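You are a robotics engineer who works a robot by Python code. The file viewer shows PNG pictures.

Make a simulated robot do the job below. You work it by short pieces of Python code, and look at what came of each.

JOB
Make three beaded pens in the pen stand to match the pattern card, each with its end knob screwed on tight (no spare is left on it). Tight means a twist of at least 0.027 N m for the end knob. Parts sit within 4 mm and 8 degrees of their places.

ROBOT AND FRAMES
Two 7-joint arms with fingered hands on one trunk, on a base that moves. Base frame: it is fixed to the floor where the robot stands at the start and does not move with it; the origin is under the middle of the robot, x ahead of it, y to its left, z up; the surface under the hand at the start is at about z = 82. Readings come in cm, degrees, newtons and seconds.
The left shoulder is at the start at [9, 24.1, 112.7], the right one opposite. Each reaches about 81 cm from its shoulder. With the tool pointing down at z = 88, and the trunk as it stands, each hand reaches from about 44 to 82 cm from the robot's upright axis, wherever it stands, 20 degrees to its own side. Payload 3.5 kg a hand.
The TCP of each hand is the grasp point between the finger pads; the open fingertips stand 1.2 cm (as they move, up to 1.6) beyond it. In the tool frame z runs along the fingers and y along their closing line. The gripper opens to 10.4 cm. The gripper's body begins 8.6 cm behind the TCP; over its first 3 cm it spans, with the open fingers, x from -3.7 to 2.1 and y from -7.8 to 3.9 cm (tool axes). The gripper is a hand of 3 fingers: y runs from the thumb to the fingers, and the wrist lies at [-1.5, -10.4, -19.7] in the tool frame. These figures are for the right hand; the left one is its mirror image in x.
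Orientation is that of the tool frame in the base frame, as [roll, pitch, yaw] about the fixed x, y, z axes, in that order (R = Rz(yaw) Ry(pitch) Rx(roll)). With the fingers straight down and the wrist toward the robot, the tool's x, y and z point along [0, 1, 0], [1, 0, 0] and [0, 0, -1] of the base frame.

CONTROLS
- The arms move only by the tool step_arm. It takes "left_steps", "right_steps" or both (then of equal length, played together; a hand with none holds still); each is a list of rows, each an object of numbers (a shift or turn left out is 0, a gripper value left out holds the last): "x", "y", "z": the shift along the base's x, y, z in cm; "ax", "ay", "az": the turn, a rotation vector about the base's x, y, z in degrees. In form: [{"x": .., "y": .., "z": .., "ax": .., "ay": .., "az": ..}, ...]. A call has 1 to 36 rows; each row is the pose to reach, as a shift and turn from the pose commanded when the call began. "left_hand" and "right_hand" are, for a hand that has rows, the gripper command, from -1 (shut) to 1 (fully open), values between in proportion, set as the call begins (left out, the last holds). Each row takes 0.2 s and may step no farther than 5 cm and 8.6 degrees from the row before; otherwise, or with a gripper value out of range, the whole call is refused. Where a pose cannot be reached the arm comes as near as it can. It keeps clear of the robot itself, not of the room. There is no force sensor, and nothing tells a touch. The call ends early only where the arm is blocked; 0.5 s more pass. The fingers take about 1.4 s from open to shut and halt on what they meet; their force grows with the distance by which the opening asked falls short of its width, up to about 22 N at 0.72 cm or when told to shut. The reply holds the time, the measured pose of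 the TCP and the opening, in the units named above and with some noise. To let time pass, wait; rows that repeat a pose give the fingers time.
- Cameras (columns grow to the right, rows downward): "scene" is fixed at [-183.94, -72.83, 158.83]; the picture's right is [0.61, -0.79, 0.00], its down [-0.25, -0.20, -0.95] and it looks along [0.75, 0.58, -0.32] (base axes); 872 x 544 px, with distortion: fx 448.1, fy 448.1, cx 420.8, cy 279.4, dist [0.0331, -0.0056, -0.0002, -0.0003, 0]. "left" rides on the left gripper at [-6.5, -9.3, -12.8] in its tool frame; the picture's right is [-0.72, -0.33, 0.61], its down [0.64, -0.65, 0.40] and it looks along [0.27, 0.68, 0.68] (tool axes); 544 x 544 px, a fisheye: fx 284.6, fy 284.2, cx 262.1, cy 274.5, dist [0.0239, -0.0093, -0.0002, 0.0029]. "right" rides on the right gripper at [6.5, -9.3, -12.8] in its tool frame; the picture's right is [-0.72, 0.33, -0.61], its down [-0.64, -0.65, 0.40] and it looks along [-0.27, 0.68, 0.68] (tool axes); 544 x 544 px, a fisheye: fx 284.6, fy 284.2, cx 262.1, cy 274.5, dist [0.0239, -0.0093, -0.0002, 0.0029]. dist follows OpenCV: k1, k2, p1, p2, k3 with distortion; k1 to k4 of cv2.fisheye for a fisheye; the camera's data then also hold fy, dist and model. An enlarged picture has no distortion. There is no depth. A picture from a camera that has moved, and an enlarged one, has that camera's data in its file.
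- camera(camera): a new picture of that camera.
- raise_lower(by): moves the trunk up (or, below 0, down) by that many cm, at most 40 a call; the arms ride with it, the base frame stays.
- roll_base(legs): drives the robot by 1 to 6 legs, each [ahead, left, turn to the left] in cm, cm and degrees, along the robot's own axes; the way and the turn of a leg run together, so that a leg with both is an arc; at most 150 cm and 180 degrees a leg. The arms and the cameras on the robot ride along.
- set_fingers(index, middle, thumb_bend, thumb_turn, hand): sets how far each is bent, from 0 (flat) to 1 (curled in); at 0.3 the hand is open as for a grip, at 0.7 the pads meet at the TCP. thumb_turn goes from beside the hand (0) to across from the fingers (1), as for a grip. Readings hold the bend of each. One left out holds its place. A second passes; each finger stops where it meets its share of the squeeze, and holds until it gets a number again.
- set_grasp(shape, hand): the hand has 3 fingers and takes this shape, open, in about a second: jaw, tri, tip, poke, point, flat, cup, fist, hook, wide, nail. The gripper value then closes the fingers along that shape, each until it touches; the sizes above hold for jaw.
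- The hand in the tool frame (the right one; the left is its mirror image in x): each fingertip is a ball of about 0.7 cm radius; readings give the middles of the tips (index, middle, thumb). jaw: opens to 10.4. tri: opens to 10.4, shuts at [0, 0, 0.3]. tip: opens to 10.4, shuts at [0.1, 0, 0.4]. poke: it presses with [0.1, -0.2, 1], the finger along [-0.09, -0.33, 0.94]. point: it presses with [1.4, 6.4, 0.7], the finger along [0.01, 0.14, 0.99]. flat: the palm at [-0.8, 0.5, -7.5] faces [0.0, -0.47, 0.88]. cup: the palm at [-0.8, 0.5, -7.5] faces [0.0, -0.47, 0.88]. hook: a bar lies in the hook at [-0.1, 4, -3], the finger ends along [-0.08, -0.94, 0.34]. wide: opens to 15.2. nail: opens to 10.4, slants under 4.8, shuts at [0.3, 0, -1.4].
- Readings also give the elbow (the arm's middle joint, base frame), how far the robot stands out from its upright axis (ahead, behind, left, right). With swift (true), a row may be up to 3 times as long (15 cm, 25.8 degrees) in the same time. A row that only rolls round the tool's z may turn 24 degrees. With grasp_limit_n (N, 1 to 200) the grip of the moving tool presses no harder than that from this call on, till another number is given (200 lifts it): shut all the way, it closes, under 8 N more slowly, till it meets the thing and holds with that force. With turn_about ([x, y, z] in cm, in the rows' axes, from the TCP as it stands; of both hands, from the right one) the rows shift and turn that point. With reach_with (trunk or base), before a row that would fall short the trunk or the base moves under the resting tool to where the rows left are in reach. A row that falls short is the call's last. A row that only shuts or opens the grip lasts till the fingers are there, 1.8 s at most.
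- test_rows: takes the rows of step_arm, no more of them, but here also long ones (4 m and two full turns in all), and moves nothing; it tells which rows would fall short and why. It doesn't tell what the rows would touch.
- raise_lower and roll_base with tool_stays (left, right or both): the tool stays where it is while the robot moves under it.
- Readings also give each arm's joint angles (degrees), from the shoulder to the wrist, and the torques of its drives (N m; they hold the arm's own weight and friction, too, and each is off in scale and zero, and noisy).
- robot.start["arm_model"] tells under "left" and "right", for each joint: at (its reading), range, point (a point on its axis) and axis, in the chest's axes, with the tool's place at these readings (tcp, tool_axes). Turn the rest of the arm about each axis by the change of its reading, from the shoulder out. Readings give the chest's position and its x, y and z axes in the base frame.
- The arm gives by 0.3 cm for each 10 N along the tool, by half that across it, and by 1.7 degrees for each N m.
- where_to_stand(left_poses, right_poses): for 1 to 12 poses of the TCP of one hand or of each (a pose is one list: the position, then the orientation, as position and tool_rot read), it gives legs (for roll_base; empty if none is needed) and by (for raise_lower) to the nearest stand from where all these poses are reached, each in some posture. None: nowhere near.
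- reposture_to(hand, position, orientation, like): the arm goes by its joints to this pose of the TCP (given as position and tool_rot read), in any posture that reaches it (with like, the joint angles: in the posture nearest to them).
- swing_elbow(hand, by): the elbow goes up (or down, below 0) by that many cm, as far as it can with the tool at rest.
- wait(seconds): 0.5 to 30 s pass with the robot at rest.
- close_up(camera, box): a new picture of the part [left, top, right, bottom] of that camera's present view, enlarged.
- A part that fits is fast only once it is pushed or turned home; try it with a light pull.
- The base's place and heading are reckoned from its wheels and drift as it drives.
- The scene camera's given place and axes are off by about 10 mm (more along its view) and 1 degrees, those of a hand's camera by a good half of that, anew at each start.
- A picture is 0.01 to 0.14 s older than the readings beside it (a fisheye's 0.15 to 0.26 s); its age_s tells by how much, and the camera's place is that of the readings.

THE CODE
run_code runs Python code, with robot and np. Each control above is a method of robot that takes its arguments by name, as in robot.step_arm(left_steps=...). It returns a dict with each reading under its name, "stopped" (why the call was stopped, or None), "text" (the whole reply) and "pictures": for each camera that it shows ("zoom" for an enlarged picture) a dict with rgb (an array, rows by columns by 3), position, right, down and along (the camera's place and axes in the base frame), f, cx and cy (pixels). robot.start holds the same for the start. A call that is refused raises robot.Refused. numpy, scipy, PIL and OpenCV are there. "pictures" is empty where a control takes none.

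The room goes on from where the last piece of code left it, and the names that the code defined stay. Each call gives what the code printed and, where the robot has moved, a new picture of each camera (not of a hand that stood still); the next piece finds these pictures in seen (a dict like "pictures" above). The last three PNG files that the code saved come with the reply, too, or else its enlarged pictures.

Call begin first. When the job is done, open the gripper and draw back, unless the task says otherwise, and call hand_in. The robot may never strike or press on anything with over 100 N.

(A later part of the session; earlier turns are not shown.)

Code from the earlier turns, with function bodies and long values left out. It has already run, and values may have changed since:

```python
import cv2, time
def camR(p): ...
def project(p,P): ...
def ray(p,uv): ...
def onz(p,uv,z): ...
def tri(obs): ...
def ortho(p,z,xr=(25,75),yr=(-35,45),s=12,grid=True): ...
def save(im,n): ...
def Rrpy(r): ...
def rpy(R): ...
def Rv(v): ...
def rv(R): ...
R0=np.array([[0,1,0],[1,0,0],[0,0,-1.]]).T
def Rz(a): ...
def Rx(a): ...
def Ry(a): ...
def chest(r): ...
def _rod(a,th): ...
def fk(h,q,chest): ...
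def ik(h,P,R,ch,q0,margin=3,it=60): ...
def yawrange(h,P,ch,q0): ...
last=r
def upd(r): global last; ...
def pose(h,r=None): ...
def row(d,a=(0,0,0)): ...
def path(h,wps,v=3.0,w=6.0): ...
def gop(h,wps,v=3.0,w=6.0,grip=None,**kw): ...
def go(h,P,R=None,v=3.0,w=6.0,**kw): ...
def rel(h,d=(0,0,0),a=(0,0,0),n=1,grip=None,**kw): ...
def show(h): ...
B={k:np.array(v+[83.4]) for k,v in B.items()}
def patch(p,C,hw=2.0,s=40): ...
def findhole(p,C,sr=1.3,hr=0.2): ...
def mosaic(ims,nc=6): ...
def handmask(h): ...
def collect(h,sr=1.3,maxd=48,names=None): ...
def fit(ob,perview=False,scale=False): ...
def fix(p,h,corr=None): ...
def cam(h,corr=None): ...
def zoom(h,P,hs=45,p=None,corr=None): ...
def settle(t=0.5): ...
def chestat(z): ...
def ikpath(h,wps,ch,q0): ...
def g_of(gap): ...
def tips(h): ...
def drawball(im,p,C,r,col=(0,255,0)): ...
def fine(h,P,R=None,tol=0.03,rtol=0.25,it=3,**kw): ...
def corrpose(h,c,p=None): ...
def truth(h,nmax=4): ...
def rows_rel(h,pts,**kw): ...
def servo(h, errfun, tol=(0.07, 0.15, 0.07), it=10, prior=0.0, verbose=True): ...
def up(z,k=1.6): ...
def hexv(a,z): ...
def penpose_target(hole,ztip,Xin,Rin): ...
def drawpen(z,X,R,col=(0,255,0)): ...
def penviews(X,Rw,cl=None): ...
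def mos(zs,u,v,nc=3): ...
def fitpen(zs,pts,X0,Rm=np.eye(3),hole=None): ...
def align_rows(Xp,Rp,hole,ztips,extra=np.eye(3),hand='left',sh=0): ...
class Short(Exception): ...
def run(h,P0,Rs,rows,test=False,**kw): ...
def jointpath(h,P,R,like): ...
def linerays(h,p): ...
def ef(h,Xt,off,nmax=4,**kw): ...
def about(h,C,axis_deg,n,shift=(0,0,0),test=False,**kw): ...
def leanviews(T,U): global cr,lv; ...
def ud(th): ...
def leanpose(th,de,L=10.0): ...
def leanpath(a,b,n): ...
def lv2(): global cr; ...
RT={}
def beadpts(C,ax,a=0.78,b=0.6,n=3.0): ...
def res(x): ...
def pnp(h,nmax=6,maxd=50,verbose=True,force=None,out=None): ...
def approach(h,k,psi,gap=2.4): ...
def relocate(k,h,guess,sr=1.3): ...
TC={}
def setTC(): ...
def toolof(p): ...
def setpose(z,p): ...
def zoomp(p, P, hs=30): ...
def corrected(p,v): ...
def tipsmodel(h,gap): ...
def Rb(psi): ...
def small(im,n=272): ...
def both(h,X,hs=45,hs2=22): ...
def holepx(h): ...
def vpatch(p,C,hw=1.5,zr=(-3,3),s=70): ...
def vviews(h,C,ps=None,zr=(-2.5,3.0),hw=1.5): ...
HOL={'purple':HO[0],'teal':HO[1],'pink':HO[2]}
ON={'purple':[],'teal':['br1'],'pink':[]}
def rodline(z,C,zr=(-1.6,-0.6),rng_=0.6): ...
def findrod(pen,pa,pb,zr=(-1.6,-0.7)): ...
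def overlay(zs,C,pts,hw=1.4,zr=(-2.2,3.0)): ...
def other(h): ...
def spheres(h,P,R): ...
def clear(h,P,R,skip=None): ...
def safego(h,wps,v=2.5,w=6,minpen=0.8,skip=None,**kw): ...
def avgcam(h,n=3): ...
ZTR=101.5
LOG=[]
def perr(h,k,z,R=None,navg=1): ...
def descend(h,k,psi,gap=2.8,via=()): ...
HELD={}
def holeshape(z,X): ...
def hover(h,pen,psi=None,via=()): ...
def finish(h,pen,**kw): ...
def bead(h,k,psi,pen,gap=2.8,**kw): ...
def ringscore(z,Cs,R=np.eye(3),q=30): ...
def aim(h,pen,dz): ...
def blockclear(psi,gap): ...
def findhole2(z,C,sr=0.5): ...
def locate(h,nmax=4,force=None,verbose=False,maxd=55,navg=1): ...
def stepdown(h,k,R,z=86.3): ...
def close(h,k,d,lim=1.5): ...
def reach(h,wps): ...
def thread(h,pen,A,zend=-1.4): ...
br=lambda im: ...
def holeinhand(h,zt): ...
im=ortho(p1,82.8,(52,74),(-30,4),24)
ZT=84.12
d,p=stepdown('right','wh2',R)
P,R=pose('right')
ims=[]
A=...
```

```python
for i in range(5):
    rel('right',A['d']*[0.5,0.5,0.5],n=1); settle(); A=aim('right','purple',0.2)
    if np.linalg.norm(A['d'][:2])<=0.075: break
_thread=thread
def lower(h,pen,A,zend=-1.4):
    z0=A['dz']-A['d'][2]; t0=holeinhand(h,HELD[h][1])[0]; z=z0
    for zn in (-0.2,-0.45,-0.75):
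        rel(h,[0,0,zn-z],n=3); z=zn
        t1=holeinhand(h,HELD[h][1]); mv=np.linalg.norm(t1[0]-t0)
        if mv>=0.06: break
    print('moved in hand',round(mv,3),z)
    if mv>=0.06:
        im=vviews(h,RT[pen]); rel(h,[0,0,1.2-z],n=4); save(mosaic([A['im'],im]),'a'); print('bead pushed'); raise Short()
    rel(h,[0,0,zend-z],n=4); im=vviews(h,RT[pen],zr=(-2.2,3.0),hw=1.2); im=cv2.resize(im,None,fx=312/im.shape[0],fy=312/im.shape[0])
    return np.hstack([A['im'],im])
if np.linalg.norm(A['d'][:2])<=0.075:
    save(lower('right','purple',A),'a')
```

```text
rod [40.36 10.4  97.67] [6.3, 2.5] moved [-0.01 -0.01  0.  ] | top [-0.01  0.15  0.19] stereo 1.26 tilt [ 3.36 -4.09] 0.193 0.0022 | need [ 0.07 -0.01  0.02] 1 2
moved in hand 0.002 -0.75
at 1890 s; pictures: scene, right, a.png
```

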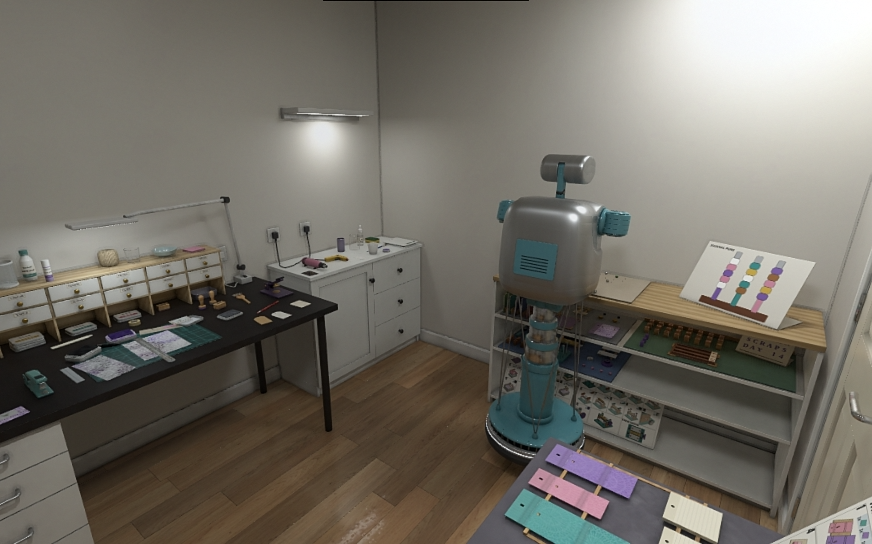

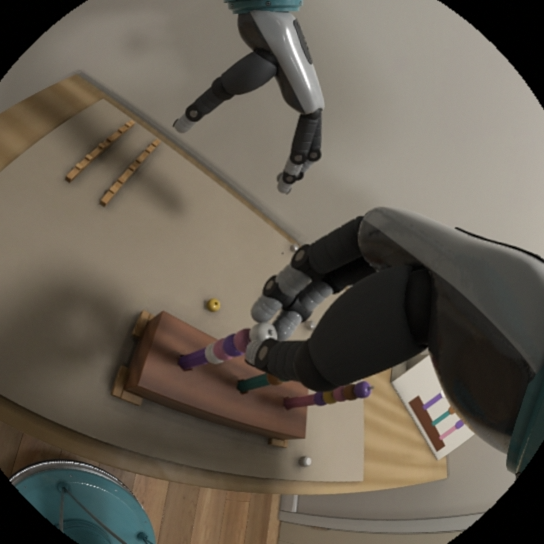

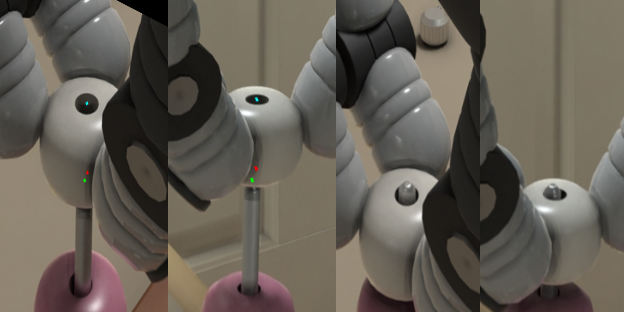

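```python
rel('right',grip=g_of(2.4)); settle(); rel('right',[0,0,3.4],n=3); ON['purple'].append(HELD.pop('right')[0]); print(ON,B)
safego('right',[(np.array([44,0,102]),Rb(15)),(np.array([48,-14,102]),Rb(30))]); settle()
a=zoom('left',[40.7,3.8,93.5],62)['rgb']
b=robot.close_up(camera='scene',box=[675,235,820,335])['pictures']['zoom']['rgb']
save(np.hstack([a,cv2.resize(b,None,fx=544/b.shape[0],fy=544/b.shape[0])]),'a')
```

```text
{'purple': ['wh1', 'pi2', 'pu1', 'pi1', 'wh2'], 'teal': ['br1', 'te1', 'wh3', 'ye3', 'te3'], 'pink': ['pu2', 'ye2', 'pi3', 'br2', 'pu3']} {'te2': array([56.16, -0.83, 83.91]), 'ye1': array([49.95,  7.29, 83.91]), 'gr': array([ 66.81, -11.95,  83.91])}
at 1900 s; pictures: scene, right, a.png
```

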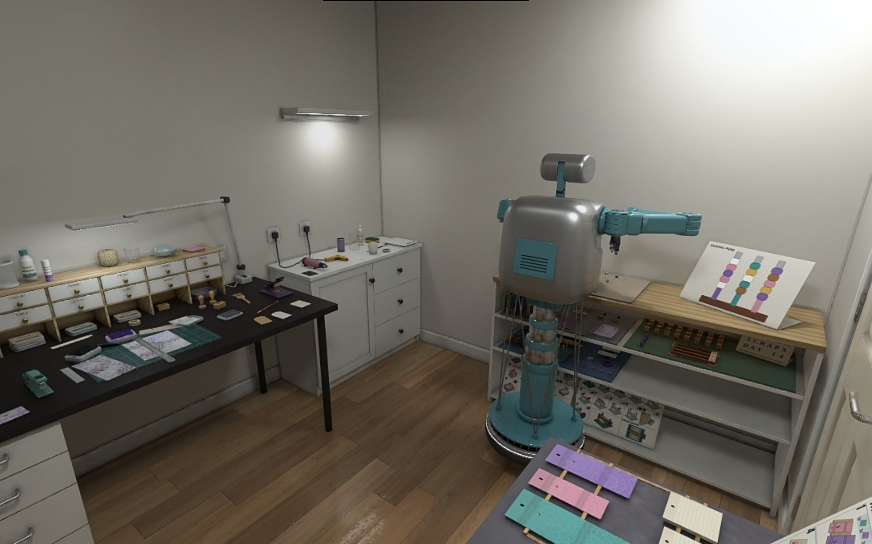

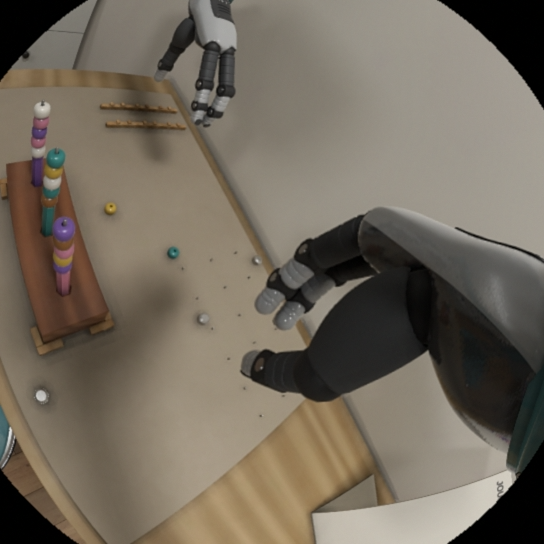

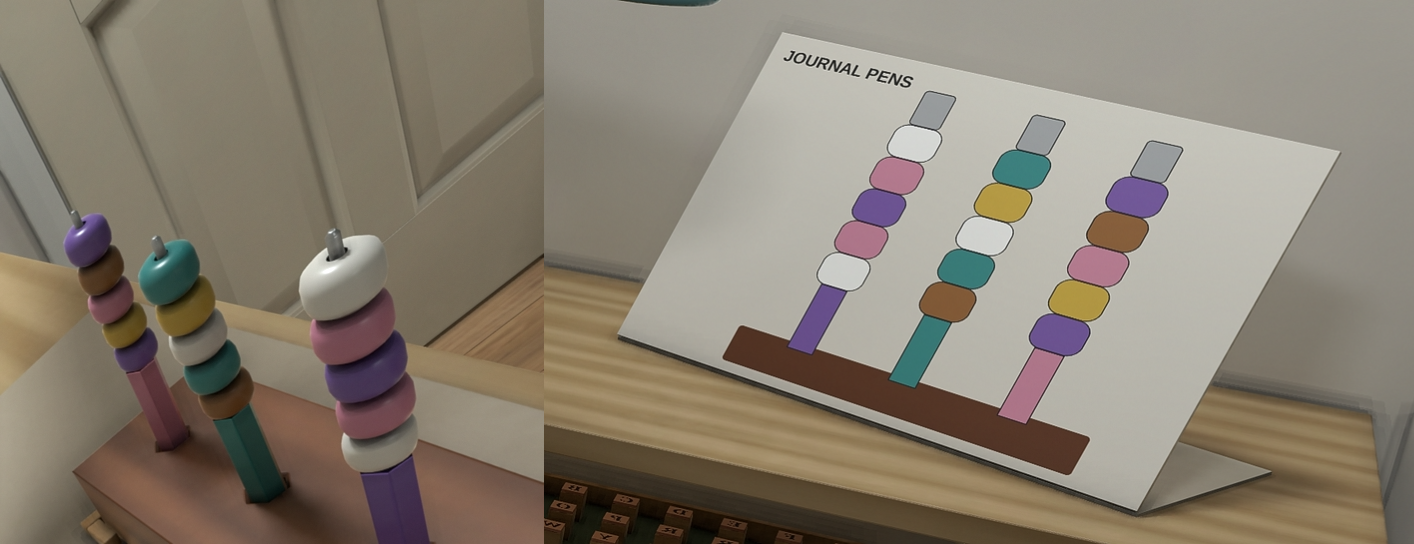

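```python
safego('right',[(np.array([56,-14,96]),Rb(-20)),(np.array([57,-15.5,89]),Rb(-10))]); settle()
pr=locate('right',4,verbose=True,navg=3); pl=locate('left',4,verbose=True,navg=3)
C=np.array([55.9,-10.3,83.3])
zr_=zoomp(pr,C,35); zl_=zoomp(pl,C,14)
print(pr['position'],pl['position'])
v1=vpatch(zr_,C,1.5,(-1.8,1.8),150)[0]; v2=vpatch(zl_,C,1.5,(-1.8,1.8),150)[0]
save(np.hstack([zr_['rgb'],zl_['rgb']]),'a'); save(np.hstack([v1,v2]),'b')
```

```text
loc right ['te2', 'gr'] [ 0.04  0.08 -0.01  0.   -0.01  0.02] maxres 0.2
loc left ['ye1', 'te2'] [-0.06  0.02  0.01 -0.01 -0.   -0.03] maxres 0.5
[ 49.41  -7.32 101.08] [ 49.96  27.37 107.66]
at 1911 s; pictures: scene, right, a.png, b.png
```

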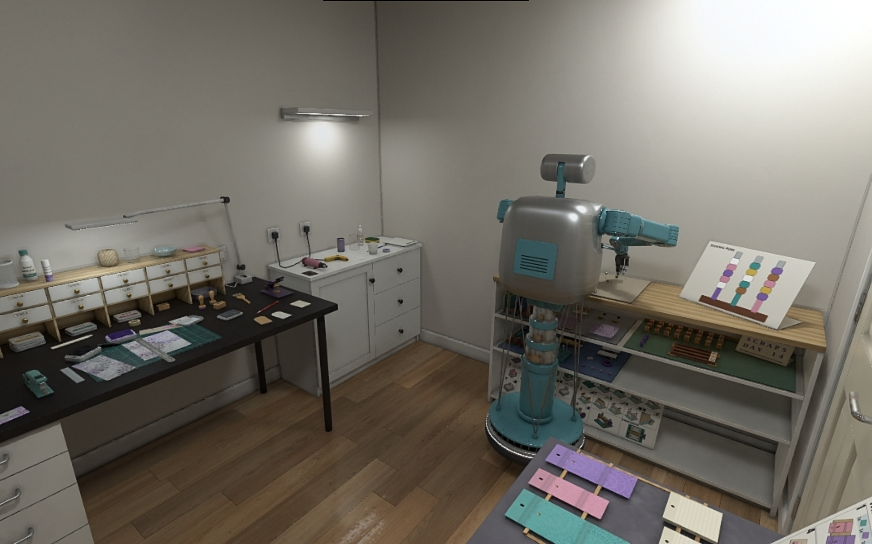

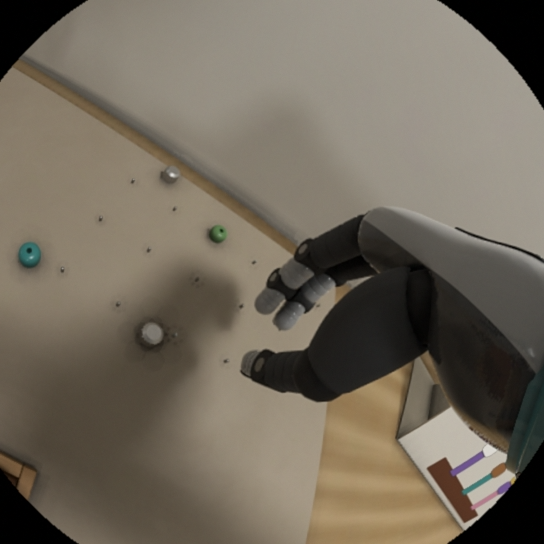

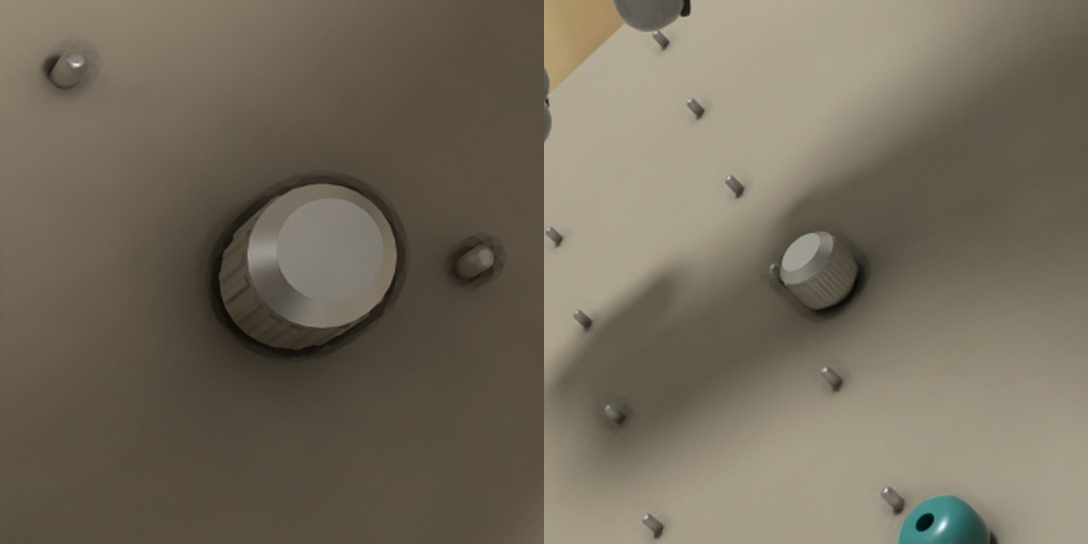

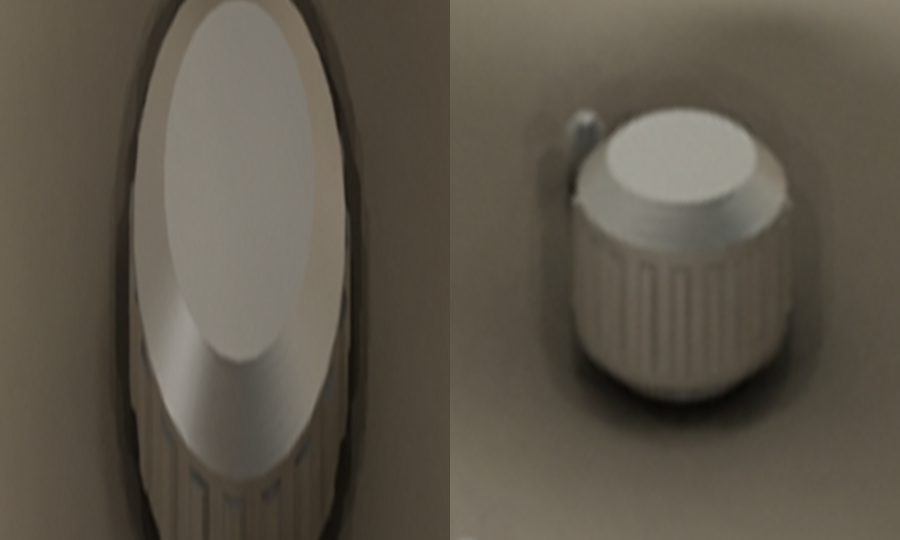

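```python
from scipy.optimize import minimize
from scipy.ndimage import map_coordinates
KH=1.30
def kframe(ax):
    ax=ax/np.linalg.norm(ax); e1=np.cross(ax,[0.3,1,0.1]); e1/=np.linalg.norm(e1); return ax,e1,np.cross(ax,e1)
def kedges(z,T,up):
    # T: centre of top face, up: axis. returns list of (point, neighbour along edge)
    up,e1,e2=kframe(np.array(up,float)); v=z['position']-T; vh=v-up*(v@up); vh/=np.linalg.norm(vh); s=np.cross(up,vh); out=[]
    def arc(r,dz,a0,a1,n):
        for a in np.radians(np.linspace(a0,a1,n)):
            out.append((T+up*dz+r*(np.cos(a)*vh+np.sin(a)*s),-np.sin(a)*vh+np.cos(a)*s))
    arc(0.5,0,0,354,60); arc(0.7,-0.2,-115,115,40); arc(0.71,-1.2,-70,-25,6); arc(0.71,-1.2,25,70,6)
    for sg in (1,-1):
        for t in np.linspace(-0.35,-1.1,16): out.append((T+up*t+sg*0.72*s,up))
    return np.array([o[0] for o in out]),np.array([o[1] for o in out])
def gradim(z,sig):
    g=np.log(cv2.GaussianBlur(z['rgb'].astype(np.float32),(0,0),sig)+20)
    return cv2.Sobel(g,cv2.CV_32F,1,0,ksize=3)/8*sig,cv2.Sobel(g,cv2.CV_32F,0,1,ksize=3)/8*sig
def kscore(z,G,T,up,occ=None,sat=0.035):
    X,t=kedges(z,T,up); uv=project(z,X); d=project(z,X+0.01*t)-uv; d/=np.linalg.norm(d,axis=1)[:,None]
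    gx=np.stack([map_coordinates(G[0][...,c],[uv[:,1],uv[:,0]],order=1) for c in range(3)],1); gy=np.stack([map_coordinates(G[1][...,c],[uv[:,1],uv[:,0]],order=1) for c in range(3)],1)
    gn=np.sqrt(((gx*-d[:,1:2]+gy*d[:,:1])**2).mean(1)); gt=np.sqrt(((gx*d[:,:1]+gy*d[:,1:2])**2).mean(1))
    s=np.maximum(gn-2*gt,0); s=s/(s+sat)
    return s.mean()
def kfit(zs,T0,up0=(0,0,1),free='xy',sr=0.3):
    T0=np.array(T0,float); up0=np.array(up0,float)
    def unpack(x):
        T=T0+np.r_[x[:2],x[2] if 'z' in free else 0]; u=up0+(np.r_[x[3:5],0] if 't' in free else 0); return T,u/np.linalg.norm(u)
    ppc=[np.linalg.norm(project(z,T0+0.1*z['right'])-project(z,T0))*10 for z in zs]
    x=np.zeros(5)
    for j,sg in enumerate((0.05,0.025,0.014)):
        Gs=[gradim(z,max(1.0,sg*p)) for z,p in zip(zs,ppc)]
        f=lambda x:-np.mean([kscore(z,G,*unpack(x)) for z,G in zip(zs,Gs)])+0.02*(x[3]**2+x[4]**2)+0.001*x[2]**2
        if j==0:
            c=[np.array([a,b,c_,0,0]) for a in np.arange(-sr,sr+.01,0.075) for b in np.arange(-sr,sr+.01,0.075) for c_ in ((-0.15,-0.075,0,0.075,0.15) if 'z' in free else (0,))]
            x=min(c,key=f)
        s=minimize(f,x,method='Nelder-Mead',options=dict(initial_simplex=np.r_[[x],x+np.eye(5)*sg],xatol=0.002,fatol=1e-4,maxfev=400)); x=s.x
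    return (*unpack(x),round(-s.fun,3))
def kdraw(z,T,up,pts=()):
    im=np.clip(255*(z['rgb']/255.)**0.8,0,255).astype(np.uint8); X,t=kedges(z,T,up)
    for u,v in project(z,X[::2]): cv2.circle(im,(int(u*16),int(v*16)),14,(0,255,255),-1,cv2.LINE_AA,4)
    for P,col in pts:
        u,v=project(z,P); cv2.circle(im,(int(u*16),int(v*16)),30,col,-1,cv2.LINE_AA,4)
    q=dict(z); q['rgb']=im; return q
import time; t=time.time()
T,u,sc=kfit([zr_,zl_],[55.85,-10.35,84.08],free='xyzt'); print(T,u,sc,time.time()-t)
print(kfit([zr_],[55.85,-10.35,84.08]), kfit([zr_],T,free='xyt'), kfit([zl_],T,free='xyt'))
save(np.hstack([kdraw(z,T,u)['rgb'] for z in (zr_,zl_)]),'a')
```

```text
[ 55.86 -10.38  84.  ] [-0.01  0.01  1.  ] 0.584 5.687586545944214
(array([ 55.83, -10.37,  84.08]), array([0., 0., 1.]), np.float64(0.625)) (array([ 55.86, -10.38,  84.  ]), array([-0.02,  0.02,  1.  ]), np.float64(0.634)) (array([ 55.87, -10.38,  84.  ]), array([ 0.01, -0.01,  1.  ]), np.float64(0.554))
at 1911 s; pictures: a.png
```

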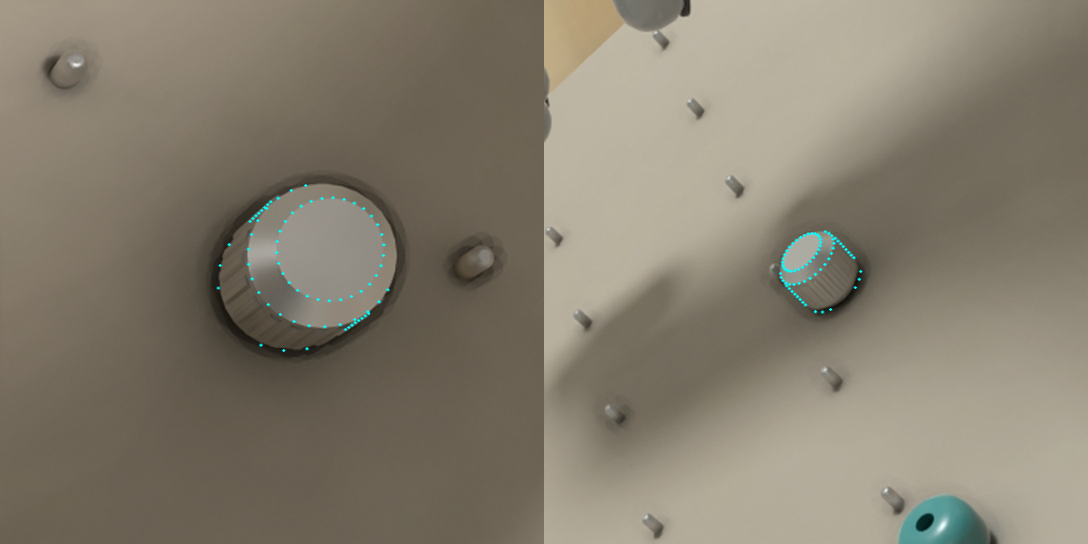

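```python
KH=1.25; ZK=84.0
def kedges(z,T,up):
    up,e1,e2=kframe(np.array(up,float)); v=z['position']-T; vh=v-up*(v@up); vh/=np.linalg.norm(vh); s=np.cross(up,vh)
    out=[];tg=[]
    for r,dz,a in ((0.5,0,np.linspace(0,354,60)),(0.7,-0.2,np.linspace(-115,115,40)),(0.71,-1.12,np.r_[np.linspace(-70,-25,6),np.linspace(25,70,6)])):
        a=np.radians(a)[:,None]; out.append(T+up*dz+r*(np.cos(a)*vh+np.sin(a)*s)); tg.append(-np.sin(a)*vh+np.cos(a)*s)
    t=np.linspace(-0.35,-1.05,16)[:,None]
    for sg in (1,-1): out.append(T+up*t+sg*0.72*s); tg.append(np.tile(up,(16,1)))
    return np.vstack(out),np.vstack(tg)
K={'k2':np.array([55.86,-10.38,ZK]),'k1':np.array([69.8,-5.1,ZK]),'k3':np.array([34.5,-11,ZK])}
GK={'right':np.array([-0.1,0.04,0]),'left':np.array([0.06,0.02,0])}
def kerr(h,k,z):
    p=locate(h,3,navg=3); P,Rc=toolof(p); zz=zoomp(p,K[k],42); T,u,sc=kfit([zz],K[k])
    return np.r_[T[:2],z]-(P+Rc@GK[h]),T,sc,Rc,kdraw(zz,T,u)['rgb'],p
def kstep(h,k,R,z=86.5):
    for zn in (85.3,84.55,ZT,None):
        d,T,sc,Rc,im,p=kerr(h,k,z); a=rv(R@Rc.T); print(' ',z,d,T,sc,p['seen'],'rot',a,last[h+'_joint torques'][0])
        if sc<0.3 or np.linalg.norm(d)>0.6: save(im,'a'); raise Short()
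        if zn is None: break
        rel(h,d*0.7+[0,0,zn-z],a if z>86 else (0,0,0),n=3); settle(); z=zn
    for i in range(3):
        if np.abs(d[:2]).max()<0.09 and abs(d[2])<0.08: break
        rel(h,d*0.6); settle(); d,T,sc,Rc,im,p=kerr(h,k,z); print('  fix',d,last[h+'_joint torques'][0])
    return d,im
ZT=84.13; R=Rb(20); xy=K['k2'][:2]-(R@GK['right'])[:2]
safego('right',[(np.r_[xy,89],R),(np.r_[xy,86.5],R,0.6)],grip=g_of(2.7),grasp_limit_n=1.5); settle()
d,im=kstep('right','k2',R)
save(np.hstack([im,zoom('left',K['k2'],20)['rgb']]),'a')
```

```text
86.5 [ 0.18 -0.03 -0.  ] [ 55.87 -10.37  84.  ] 0.435 ['te2', 'ye1'] rot [ 0.07 -0.05  0.24] 11.68
  85.3 [-0.14 -0.07  0.01] [ 55.88 -10.37  84.  ] 0.461 ['te2', 'ye1'] rot [-0.1   0.06 -0.14] 11.36
  84.55 [ 0.02 -0.    0.03] [ 55.87 -10.37  84.  ] 0.524 ['te2', 'ye1'] rot [-0.11  0.2  -0.11] 11.83
  84.13 [ 0.14  0.02 -0.04] [ 55.86 -10.38  84.  ] 0.537 ['te2', 'ye1'] rot [-0.13  0.19 -0.06] 11.56
  fix [ 0.05 -0.04 -0.03] 11.84
at 1940 s; pictures: scene, right, a.png
```

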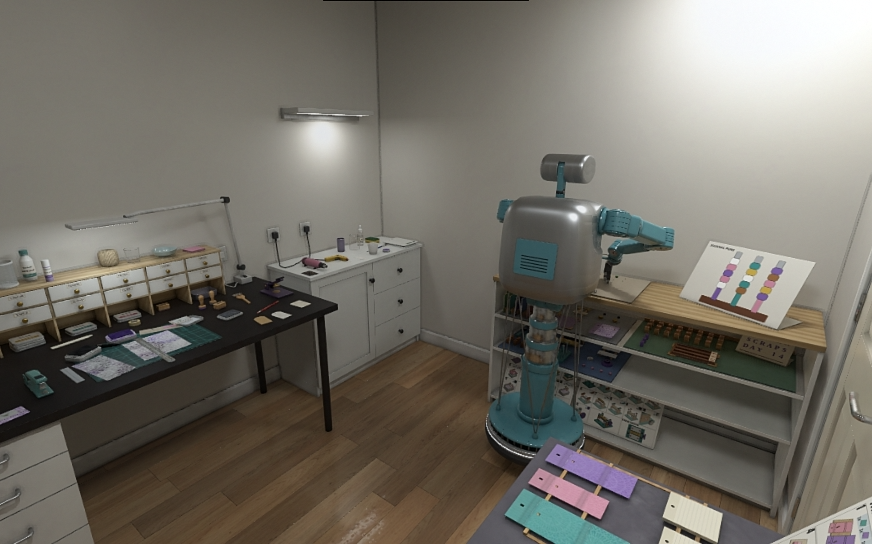

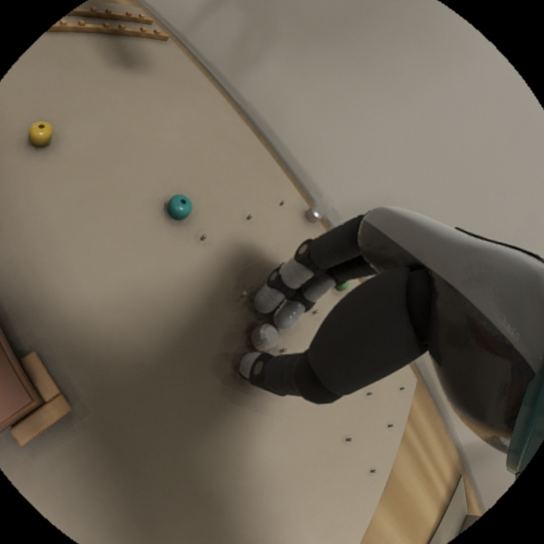

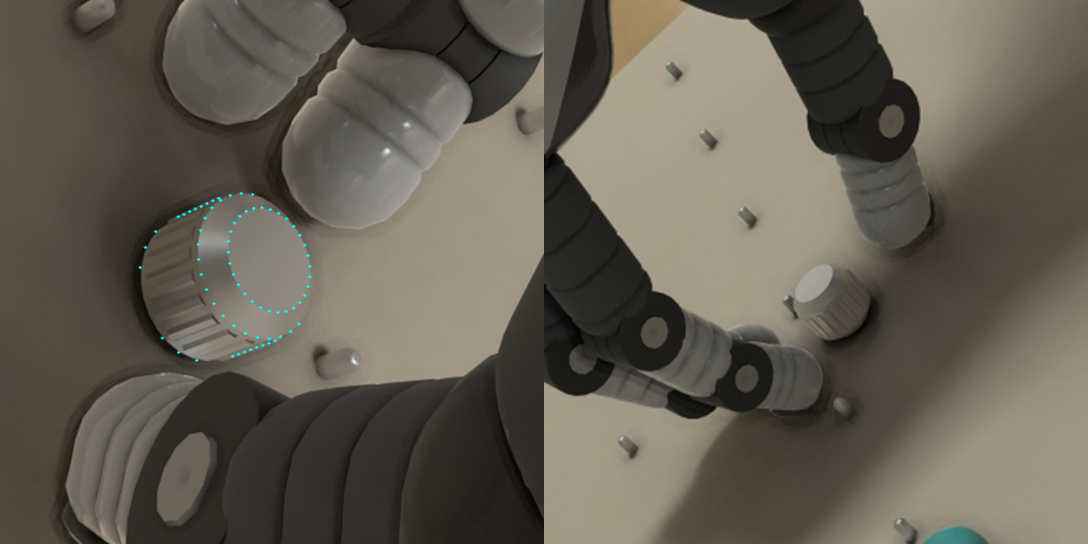

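```python
def kinhand(h,Tt,free='xyt',upt=(0,0,-1),two=False,sr=0.3):
    p=locate(h,3,navg=3) if two else cam(h); P,R=toolof(p); T0=P+R@np.array(Tt); zs=[zoomp(p,T0-[0,0,0.4],42)]
    if two: pb=locate(other(h),3,navg=2); zs.append(zoomp(pb,T0-[0,0,0.4],int(np.clip(750/np.linalg.norm(T0-pb['position']),16,45))))
    T,u,sc=kfit(zs,T0,R@np.array(upt,float),free=free,sr=sr)
    return R.T@(T-P),R.T@u,sc,np.hstack([kdraw(z,T,u)['rgb'] for z in zs])
def kclose(h,d,lim=1.5):
    zt=ZT-d[2]-ZK
    if last[h+'_finger_gap']>2.3: rel(h,grip=g_of(1.6)); settle()
    rel(h,grip=-1,grasp_limit_n=lim); settle(); print('closed gap',last[h+'_finger_gap'],last[h+'_joint torques'][0])
    for i in range(6):
        if last[h+'_finger_gap']<1.35: break
        rel(h,[0,0,0.05]); settle(0.8); zt+=0.04; print('  eased: gap',last[h+'_finger_gap'],last[h+'_joint torques'][0])
    a=kinhand(h,GK[h]+[0,0,zt]); print(a[:3])
    rel(h,[0,0,0.3],n=3); rel(h,[0,0,0.9],n=3); b=kinhand(h,a[0],two=True,free='xyzt'); print(b[:3],'gap',last[h+'_finger_gap'])
    save(np.hstack([a[3],b[3]]),'a'); return b
kb=kclose('right',d)
```

```text
closed gap 0.68 11.57
(array([-0.16,  0.02,  0.16]), array([-0.03, -0.02, -1.  ]), np.float64(0.361))
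(array([-0.12, -0.06,  0.08]), array([-0.  ,  0.01, -1.  ]), np.float64(0.288)) gap 0.68
at 1954 s; pictures: scene, right, a.png
```

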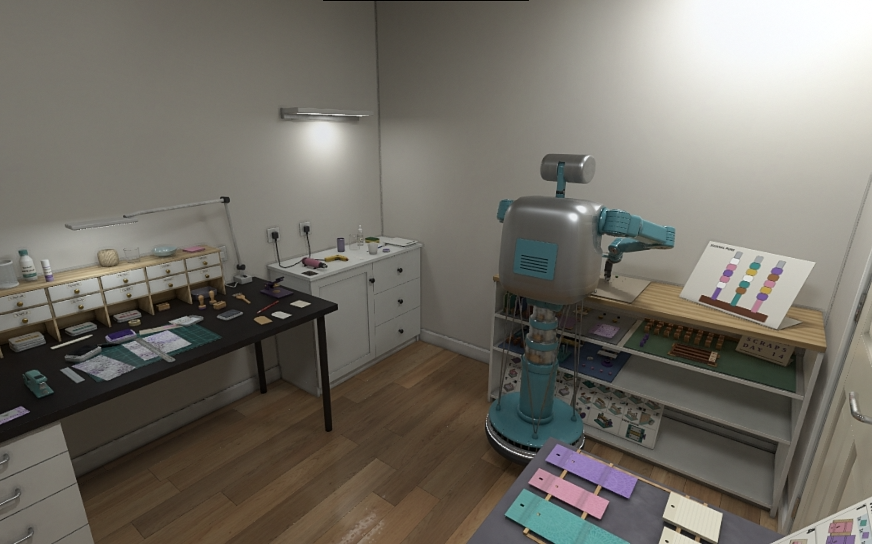

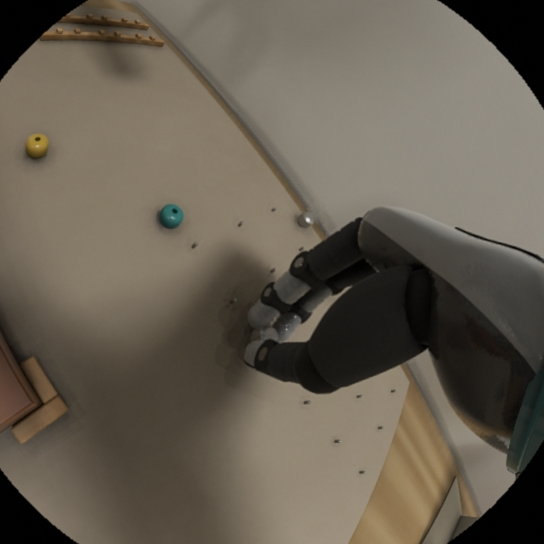

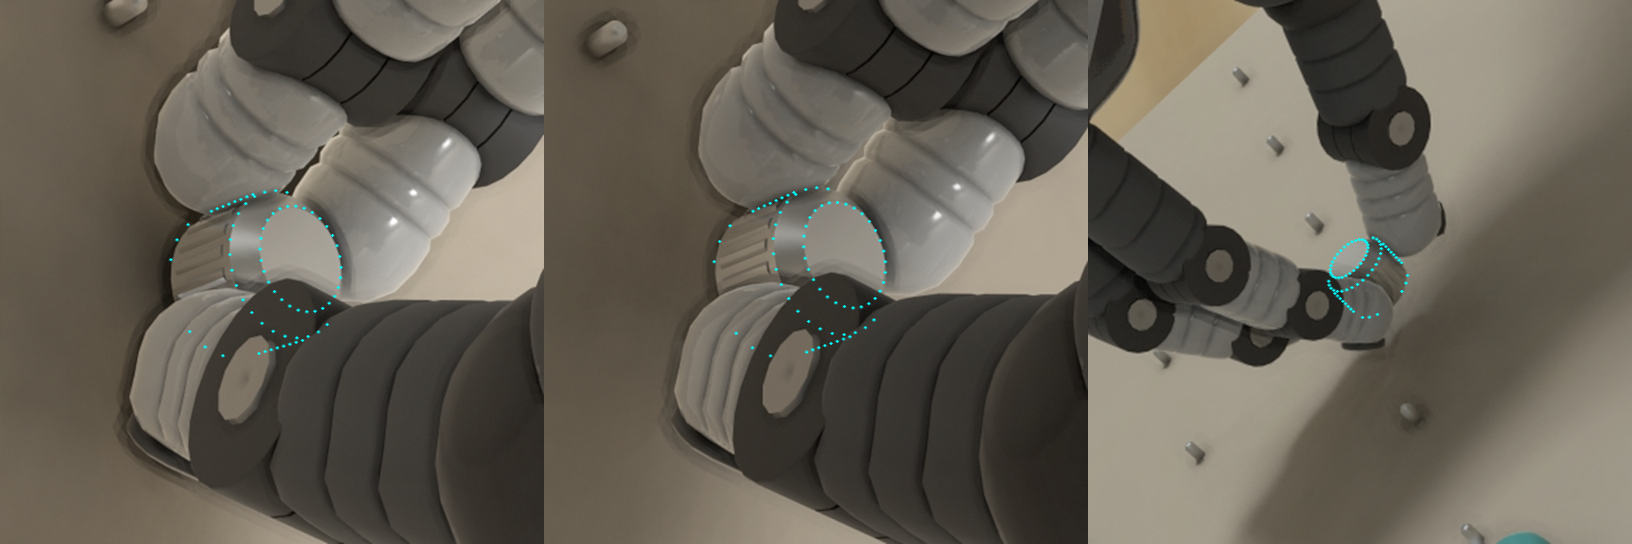

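```python
KT=np.array([-0.14,-0.02,0.12]); HELD['right']=('k2',0.12)
P,R=pose('right')
safego('right',[(P+[0,0,3],None,1.0),(np.array([52,-10,96]),Rb(20),2),(np.array([48,-8,102]),Rb(20),2)])
def vcam(h,P,R):
    t,Rn=TC[h]; p=dict(cam0[h]); p['position']=P+R@t; M=(R@Rn).T; p['right'],p['down'],p['along']=M; return p
cam0={h:cam(h) for h in ('left','right')}
pp=cam0['left']; Pq,Rq=toolof(pp); print(vcam('left',Pq,Rq)['along'],pp['along'])
for Pl,ps,ti in (([58.2,15.8,95.8],-85,-10),([56,6,93],-90,-25),([55,5,94],-100,-30),([54,4,95],-105,-35)):
    Rl=Rz(ps)@Ry(ti)@R0; v=vcam('left',np.array(Pl,float),Rl)
    print(Pl,ps,ti,v['position'],[project(v,X).round() for X in (RT['pink'],RT['teal'],RT['purple'],B['ye1'],B['te2'])],reach('left',[(Pl,Rl)]),clear('left',Pl,Rl))
def yawtest(h,C,psis):
    wps=[(np.array(C,float),Rb(p)) for p in psis]; return gop(h,wps,v=30,w=25,test=True).split('\n')[0][:260]
for pen in RT:
    C=np.r_[HOL[pen][:2],98.6]
    print(pen,'up',yawtest('right',C,[20,70,120,170,190])); print(pen,'dn',yawtest('right',C,[20,-30,-60,-90,-120]))
```

```text
[ 0.34 -0.76 -0.55] [ 0.34 -0.76 -0.55]
[58.2, 15.8, 95.8] -85 -10 [ 50.09  27.22 107.58] [array([351.,  89.]), array([378., 100.]), array([428., 107.]), array([385., 268.]), array([317., 258.])] every row is in reach {'pens': 15.5, 'stand': 16.7, 'xmax': 63.8, 'hand': 17.6}
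[56, 6, 93] -90 -25 [ 48.92  20.71 101.25] [array([360., 113.]), array([391., 109.]), array([463.,  90.]), array([414., 357.]), array([325., 341.])] every row is in reach {'pens': 10.7, 'stand': 12.3, 'xmax': 62.8, 'hand': 10.4}
[55, 5, 94] -100 -30 [ 50.7   21.37 100.94] [array([347., 148.]), array([377., 139.]), array([442., 111.]), array([416., 377.]), array([323., 374.])] every row is in reach {'pens': 10.9, 'stand': 12.3, 'xmax': 65.1, 'hand': 9.1}
[54, 4, 95] -105 -35 [ 51.28  21.21 100.57] [array([347., 176.]), array([378., 163.]), array([441., 130.]), array([423., 403.]), array([325., 404.])] every row is in reach {'pens': 10.0, 'stand': 12.1, 'xmax': 65.9, 'hand': 7.9}
purple up right hand would fall short: row 9 (row 9: joint 2 at its end (1 is at the shoulder); short by 0.1 cm and 13.0 degrees; the last pose is in reach with the trunk moved by -10.0 cm; with reach_with the robot looks for a place from which the rows are in reach)
purple dn right hand would fall short: row 6, 7, 8, 9 (row 6: joint 2, 6 at its end (1 is at the shoulder); short by 0.1 cm and 15.0 degrees; no clear posture reaches the last pose from here; it does with the base 7.1 cm ahead and 7.1 to the left; it does with the tool 
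teal up every row is in reach
teal dn right hand would fall short: row 8, 9 (row 8: joint 2, 7 at its end (1 is at the shoulder); short by 0.3 cm and 8.0 degrees; another posture of the arm reaches the last pose; with reach_with the robot looks for a place from which the rows are in reach)
pink up every row is in reach
pink dn right hand would fall short: row 9 (row 9: joint 2, 3, 7 at its end (1 is at the shoulder); short by 0.1 cm and 6.0 degrees; another posture of the arm reaches the last pose; with reach_with the robot looks for a place from which the rows are in reach)
at 1962 s; pictures: scene, right
```

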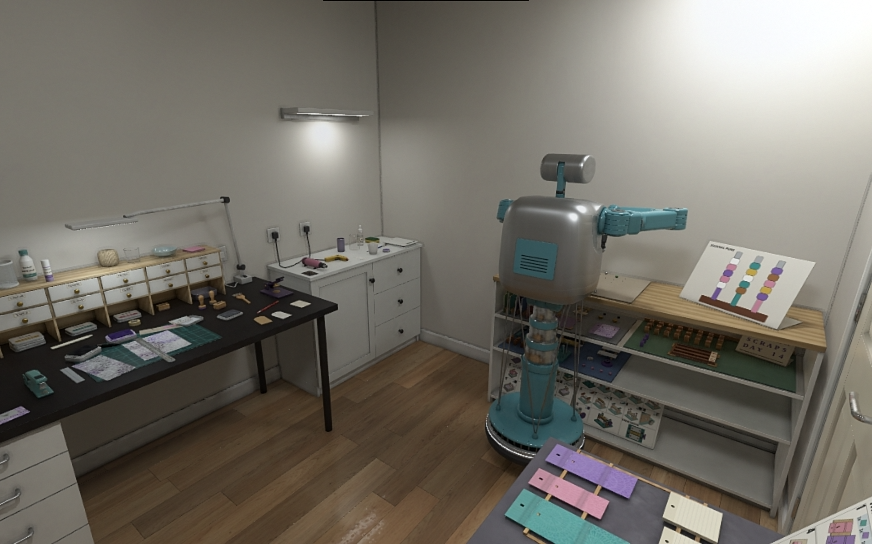

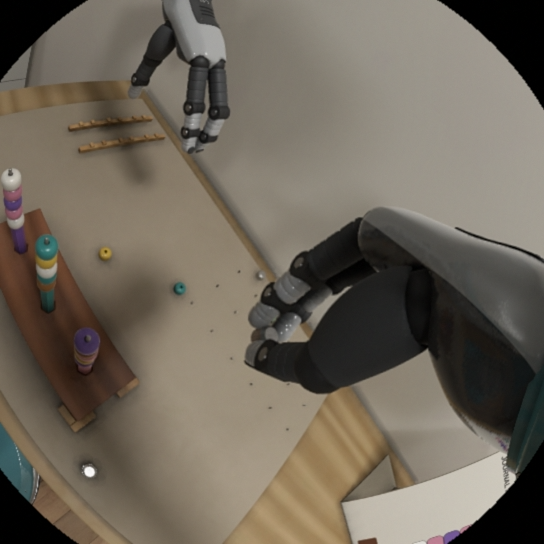

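```python
rel('left',grip=g_of(4.0))
safego('left',[(np.array([57,8,93.]),Rz(-92)@Ry(-27)@R0)]); settle(); show('left')
def khover(h,pen,psis,dz=1.3):
    R=Rb(psis[-1]); Ph=RT[pen]+[0,0,dz]-R@(KT+[0,0,KH])
    wps=[(np.r_[Ph[:2],102],Rb(p)) for p in psis]+[(Ph,R,0.5)]
    safego(h,wps,skip=pen,w=7); settle()
khover('right','pink',[40,110,180]); show('right')
def kaim(h,pen,dz,rod=True,free='xyzt',zr=(-0.58,-0.25)):
    pa=locate(h,navg=3); pb=locate(other(h),navg=2); P,R=toolof(pa); C=RT[pen]
    T0=P+R@KT; M=(T0+C)/2-[0,0,0.3]
    za=zoomp(pa,M,42); zb=zoomp(pb,M,int(np.clip(800/np.linalg.norm(M-pb['position']),20,45))); zs=(za,zb); q=None; X=C
    if rod:
        o=[rodline(z,C,zr,0.5) for z in zs]; xy=np.linalg.solve([n[:2] for _,n,_,_ in o],[n[:2]@Y[:2] for Y,n,_,_ in o]); X=np.r_[xy,97.67]; q=[round(float(a[2]-a[3]),1) for a in o]
    T,u,sc=kfit(zs,T0,R@KU,free=free,sr=0.15); Bw=T-KH*u; d=X+[0,0,dz]-Bw
    print('rod',X,q,'| top in hand',R.T@(T-P),'axis',R.T@u,'world tilt',np.degrees(u[:2]),sc,'| need',d,len(pa['seen']),len(pb['seen']))
    im=np.hstack([vpatch(kdraw(z,T,u,[(X,(0,255,0)),(Bw,(255,0,0))]),C,1.6,(-2.0,3.4),90)[0] for z in zs])
    return dict(d=d,X=X,T=T,u=u,im=im,dz=dz,KT=R.T@(T-P),KU=R.T@u,zs=zs)
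KU=np.array([0,0,-1.])
A=kaim('right','pink',1.3); save(A['im'],'a')
```

```text
left [56.81, 8.11, 93.1] [152.9, 0.1, -1.9] gap 4.12 q [70.5, 20.5, -69.8, 40.3, 132.8, -70.9, -93.4] chest [3.66, 0.06, 124.16] t 1967.9
right [40.3, -2.54, 100.49] [179.9, -0.2, -90.4] gap 0.68 q [89.7, 6.8, -88.3, 70.2, 118.0, -104.6, -112.1] chest [3.57, -0.08, 124.42] t 1974.8
rod [40.43 -2.13 97.67] [4.2, 2.7] | top in hand [-0.17  0.02  0.19] axis [-0.02  0.02 -1.  ] world tilt [-0.98  1.22] 0.332 | need [ 0.35  0.26 -0.01] 1 3
at 1975 s; pictures: scene, right, left, a.png
```

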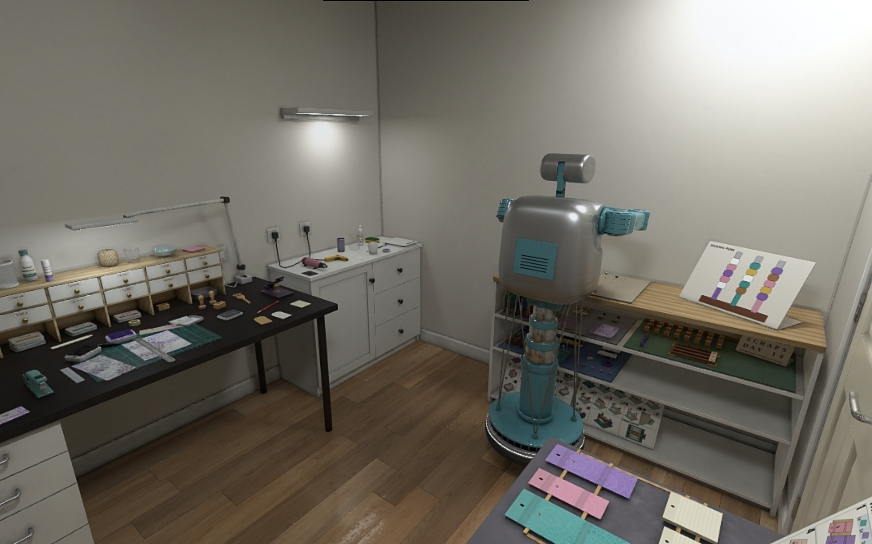

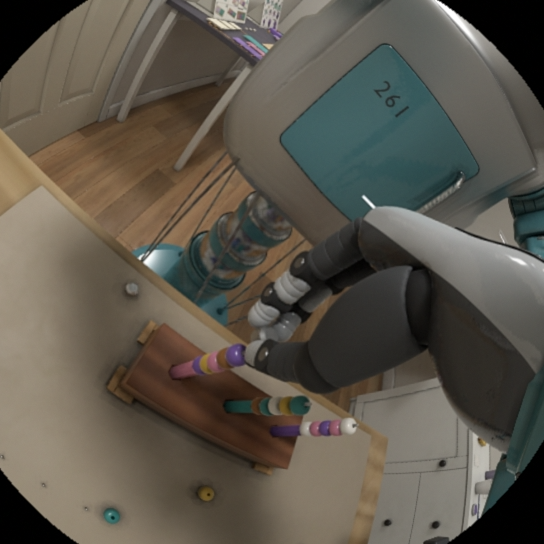

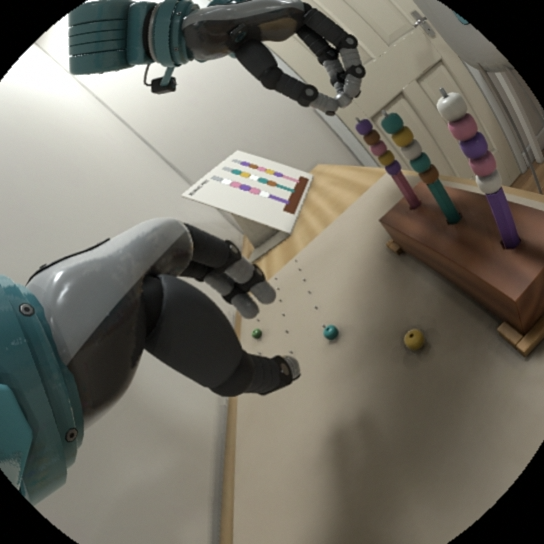

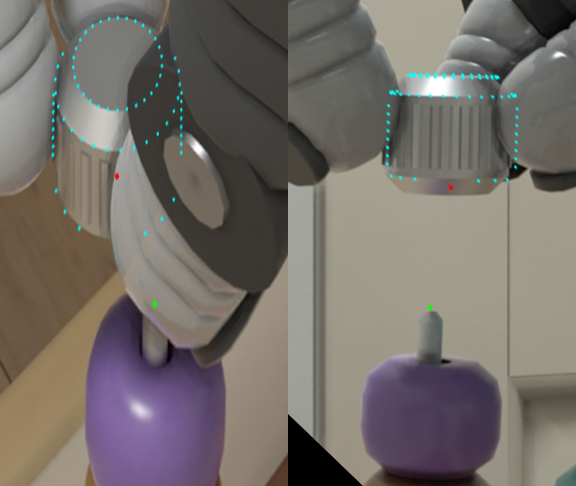

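```python
KH=1.3; KT=A['KT']; RT['pink']=A['X']
rel('right',A['d']*0.9,n=2); settle(); A=kaim('right','pink',1.3); RT['pink']=A['X']; i1=A['im']
rel('right',A['d']*0.6+[0,0,-0.85],n=4); settle(); A=kaim('right','pink',0.45,rod=False)
save(np.hstack([i1,A['im']]),'a')
```

```text
rod [40.41 -2.16 97.67] [5.9, 2.5] | top in hand [-0.21  0.08  0.28] axis [-0.02  0.03 -1.  ] world tilt [-1.29  1.23] 0.329 | need [ 0.   -0.03  0.14] 1 3
rod [40.41 -2.16 97.67] None | top in hand [-0.17  0.05  0.18] axis [-0.   -0.01 -1.  ] world tilt [ 0.65 -0.  ] 0.314 | need [ 0.03 -0.16  0.04] 1 3
at 1978 s; pictures: scene, right, a.png
```

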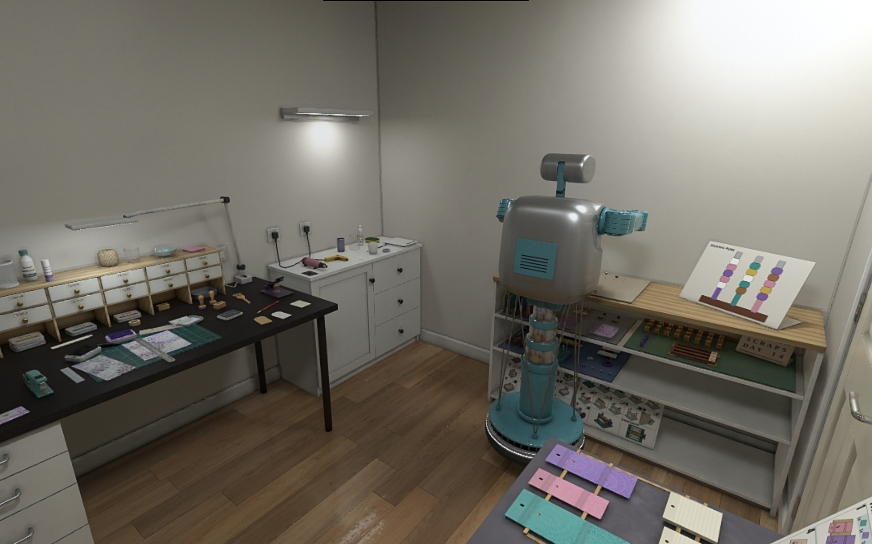

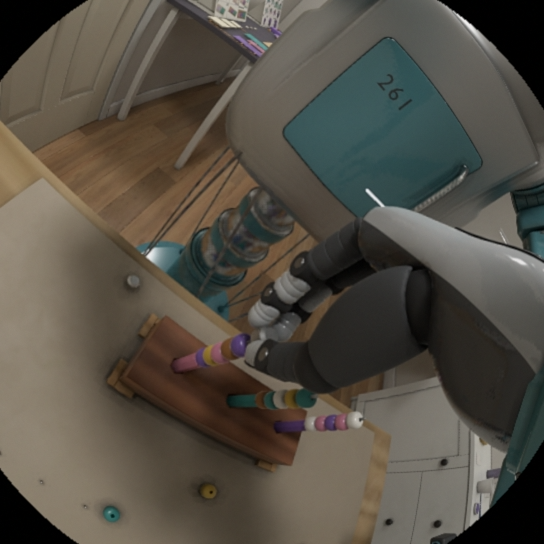

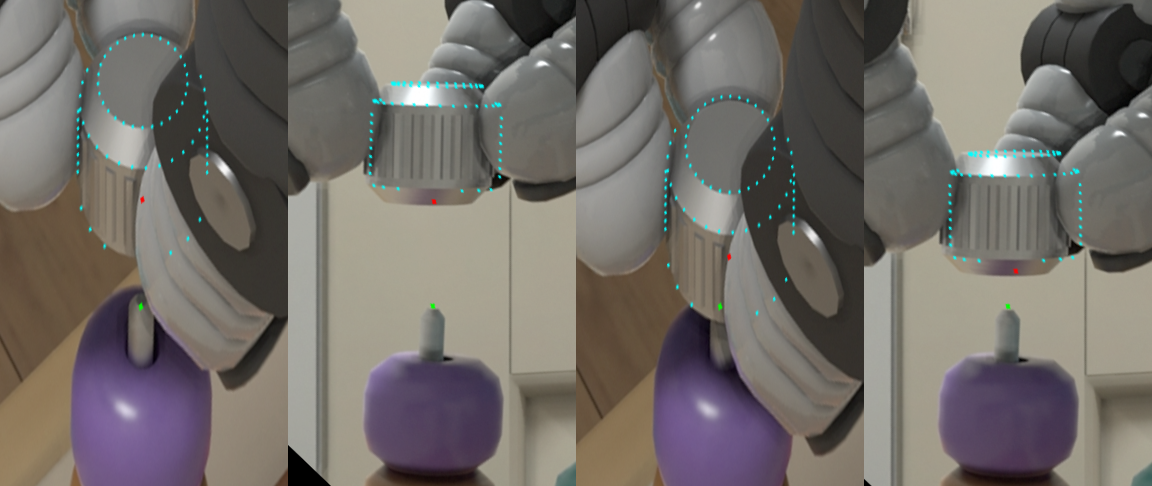

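```python
_kedges_hi=kedges
def kedges(z,T,up):
    up=np.array(up,float); up/=np.linalg.norm(up); v=z['position']-T; el=np.degrees(np.arcsin(v@up/np.linalg.norm(v)))
    if el>18: return _kedges_hi(z,T,up)
    vh=v-up*(v@up); vh/=np.linalg.norm(vh); s=np.cross(up,vh); out=[];tg=[]
    for r,dz,a in ((0.7,-0.2,np.linspace(-50,50,10)),(0.6,-1.3,np.linspace(-55,55,14))):
        a=np.radians(a)[:,None]; out.append(T+up*dz+r*(np.cos(a)*vh+np.sin(a)*s)); tg.append(-np.sin(a)*vh+np.cos(a)*s)
    for (r0,z0,r1,z1,n) in ((0.52,-0.02,0.66,-0.16,9),(0.62,-1.27,0.69,-1.17,8),(0.715,-1.12,0.715,-0.88,12),(0.715,-0.85,0.715,-0.3,8)):
        t=np.linspace(0,1,n)[:,None]
        for sg in (1,-1):
            dd=up*(z1-z0)+sg*(r1-r0)*s; out.append(T+up*z0+sg*r0*s+t*dd); tg.append(np.tile(dd/np.linalg.norm(dd),(n,1)))
    return np.vstack(out),np.vstack(tg)
A=kaim('right','pink',0.45,rod=False); i1=A['im']
za,zb=A['zs']; ea=vpatch(za,RT['pink'])[1]; eb=vpatch(zb,RT['pink'])[1]
print('manual',np.linalg.solve([ea[:2],eb[:2]],[-0.12,0.0]))
save(i1,'a')
```

```text
rod [40.41 -2.16 97.67] None | top in hand [-0.2  -0.09  0.15] axis [-0.05 -0.02 -1.  ] world tilt [1.4  2.82] 0.284 | need [-0.09 -0.12  0.01] 1 3
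manual [-0.05 -0.12]
at 1978 s; pictures: a.png
```

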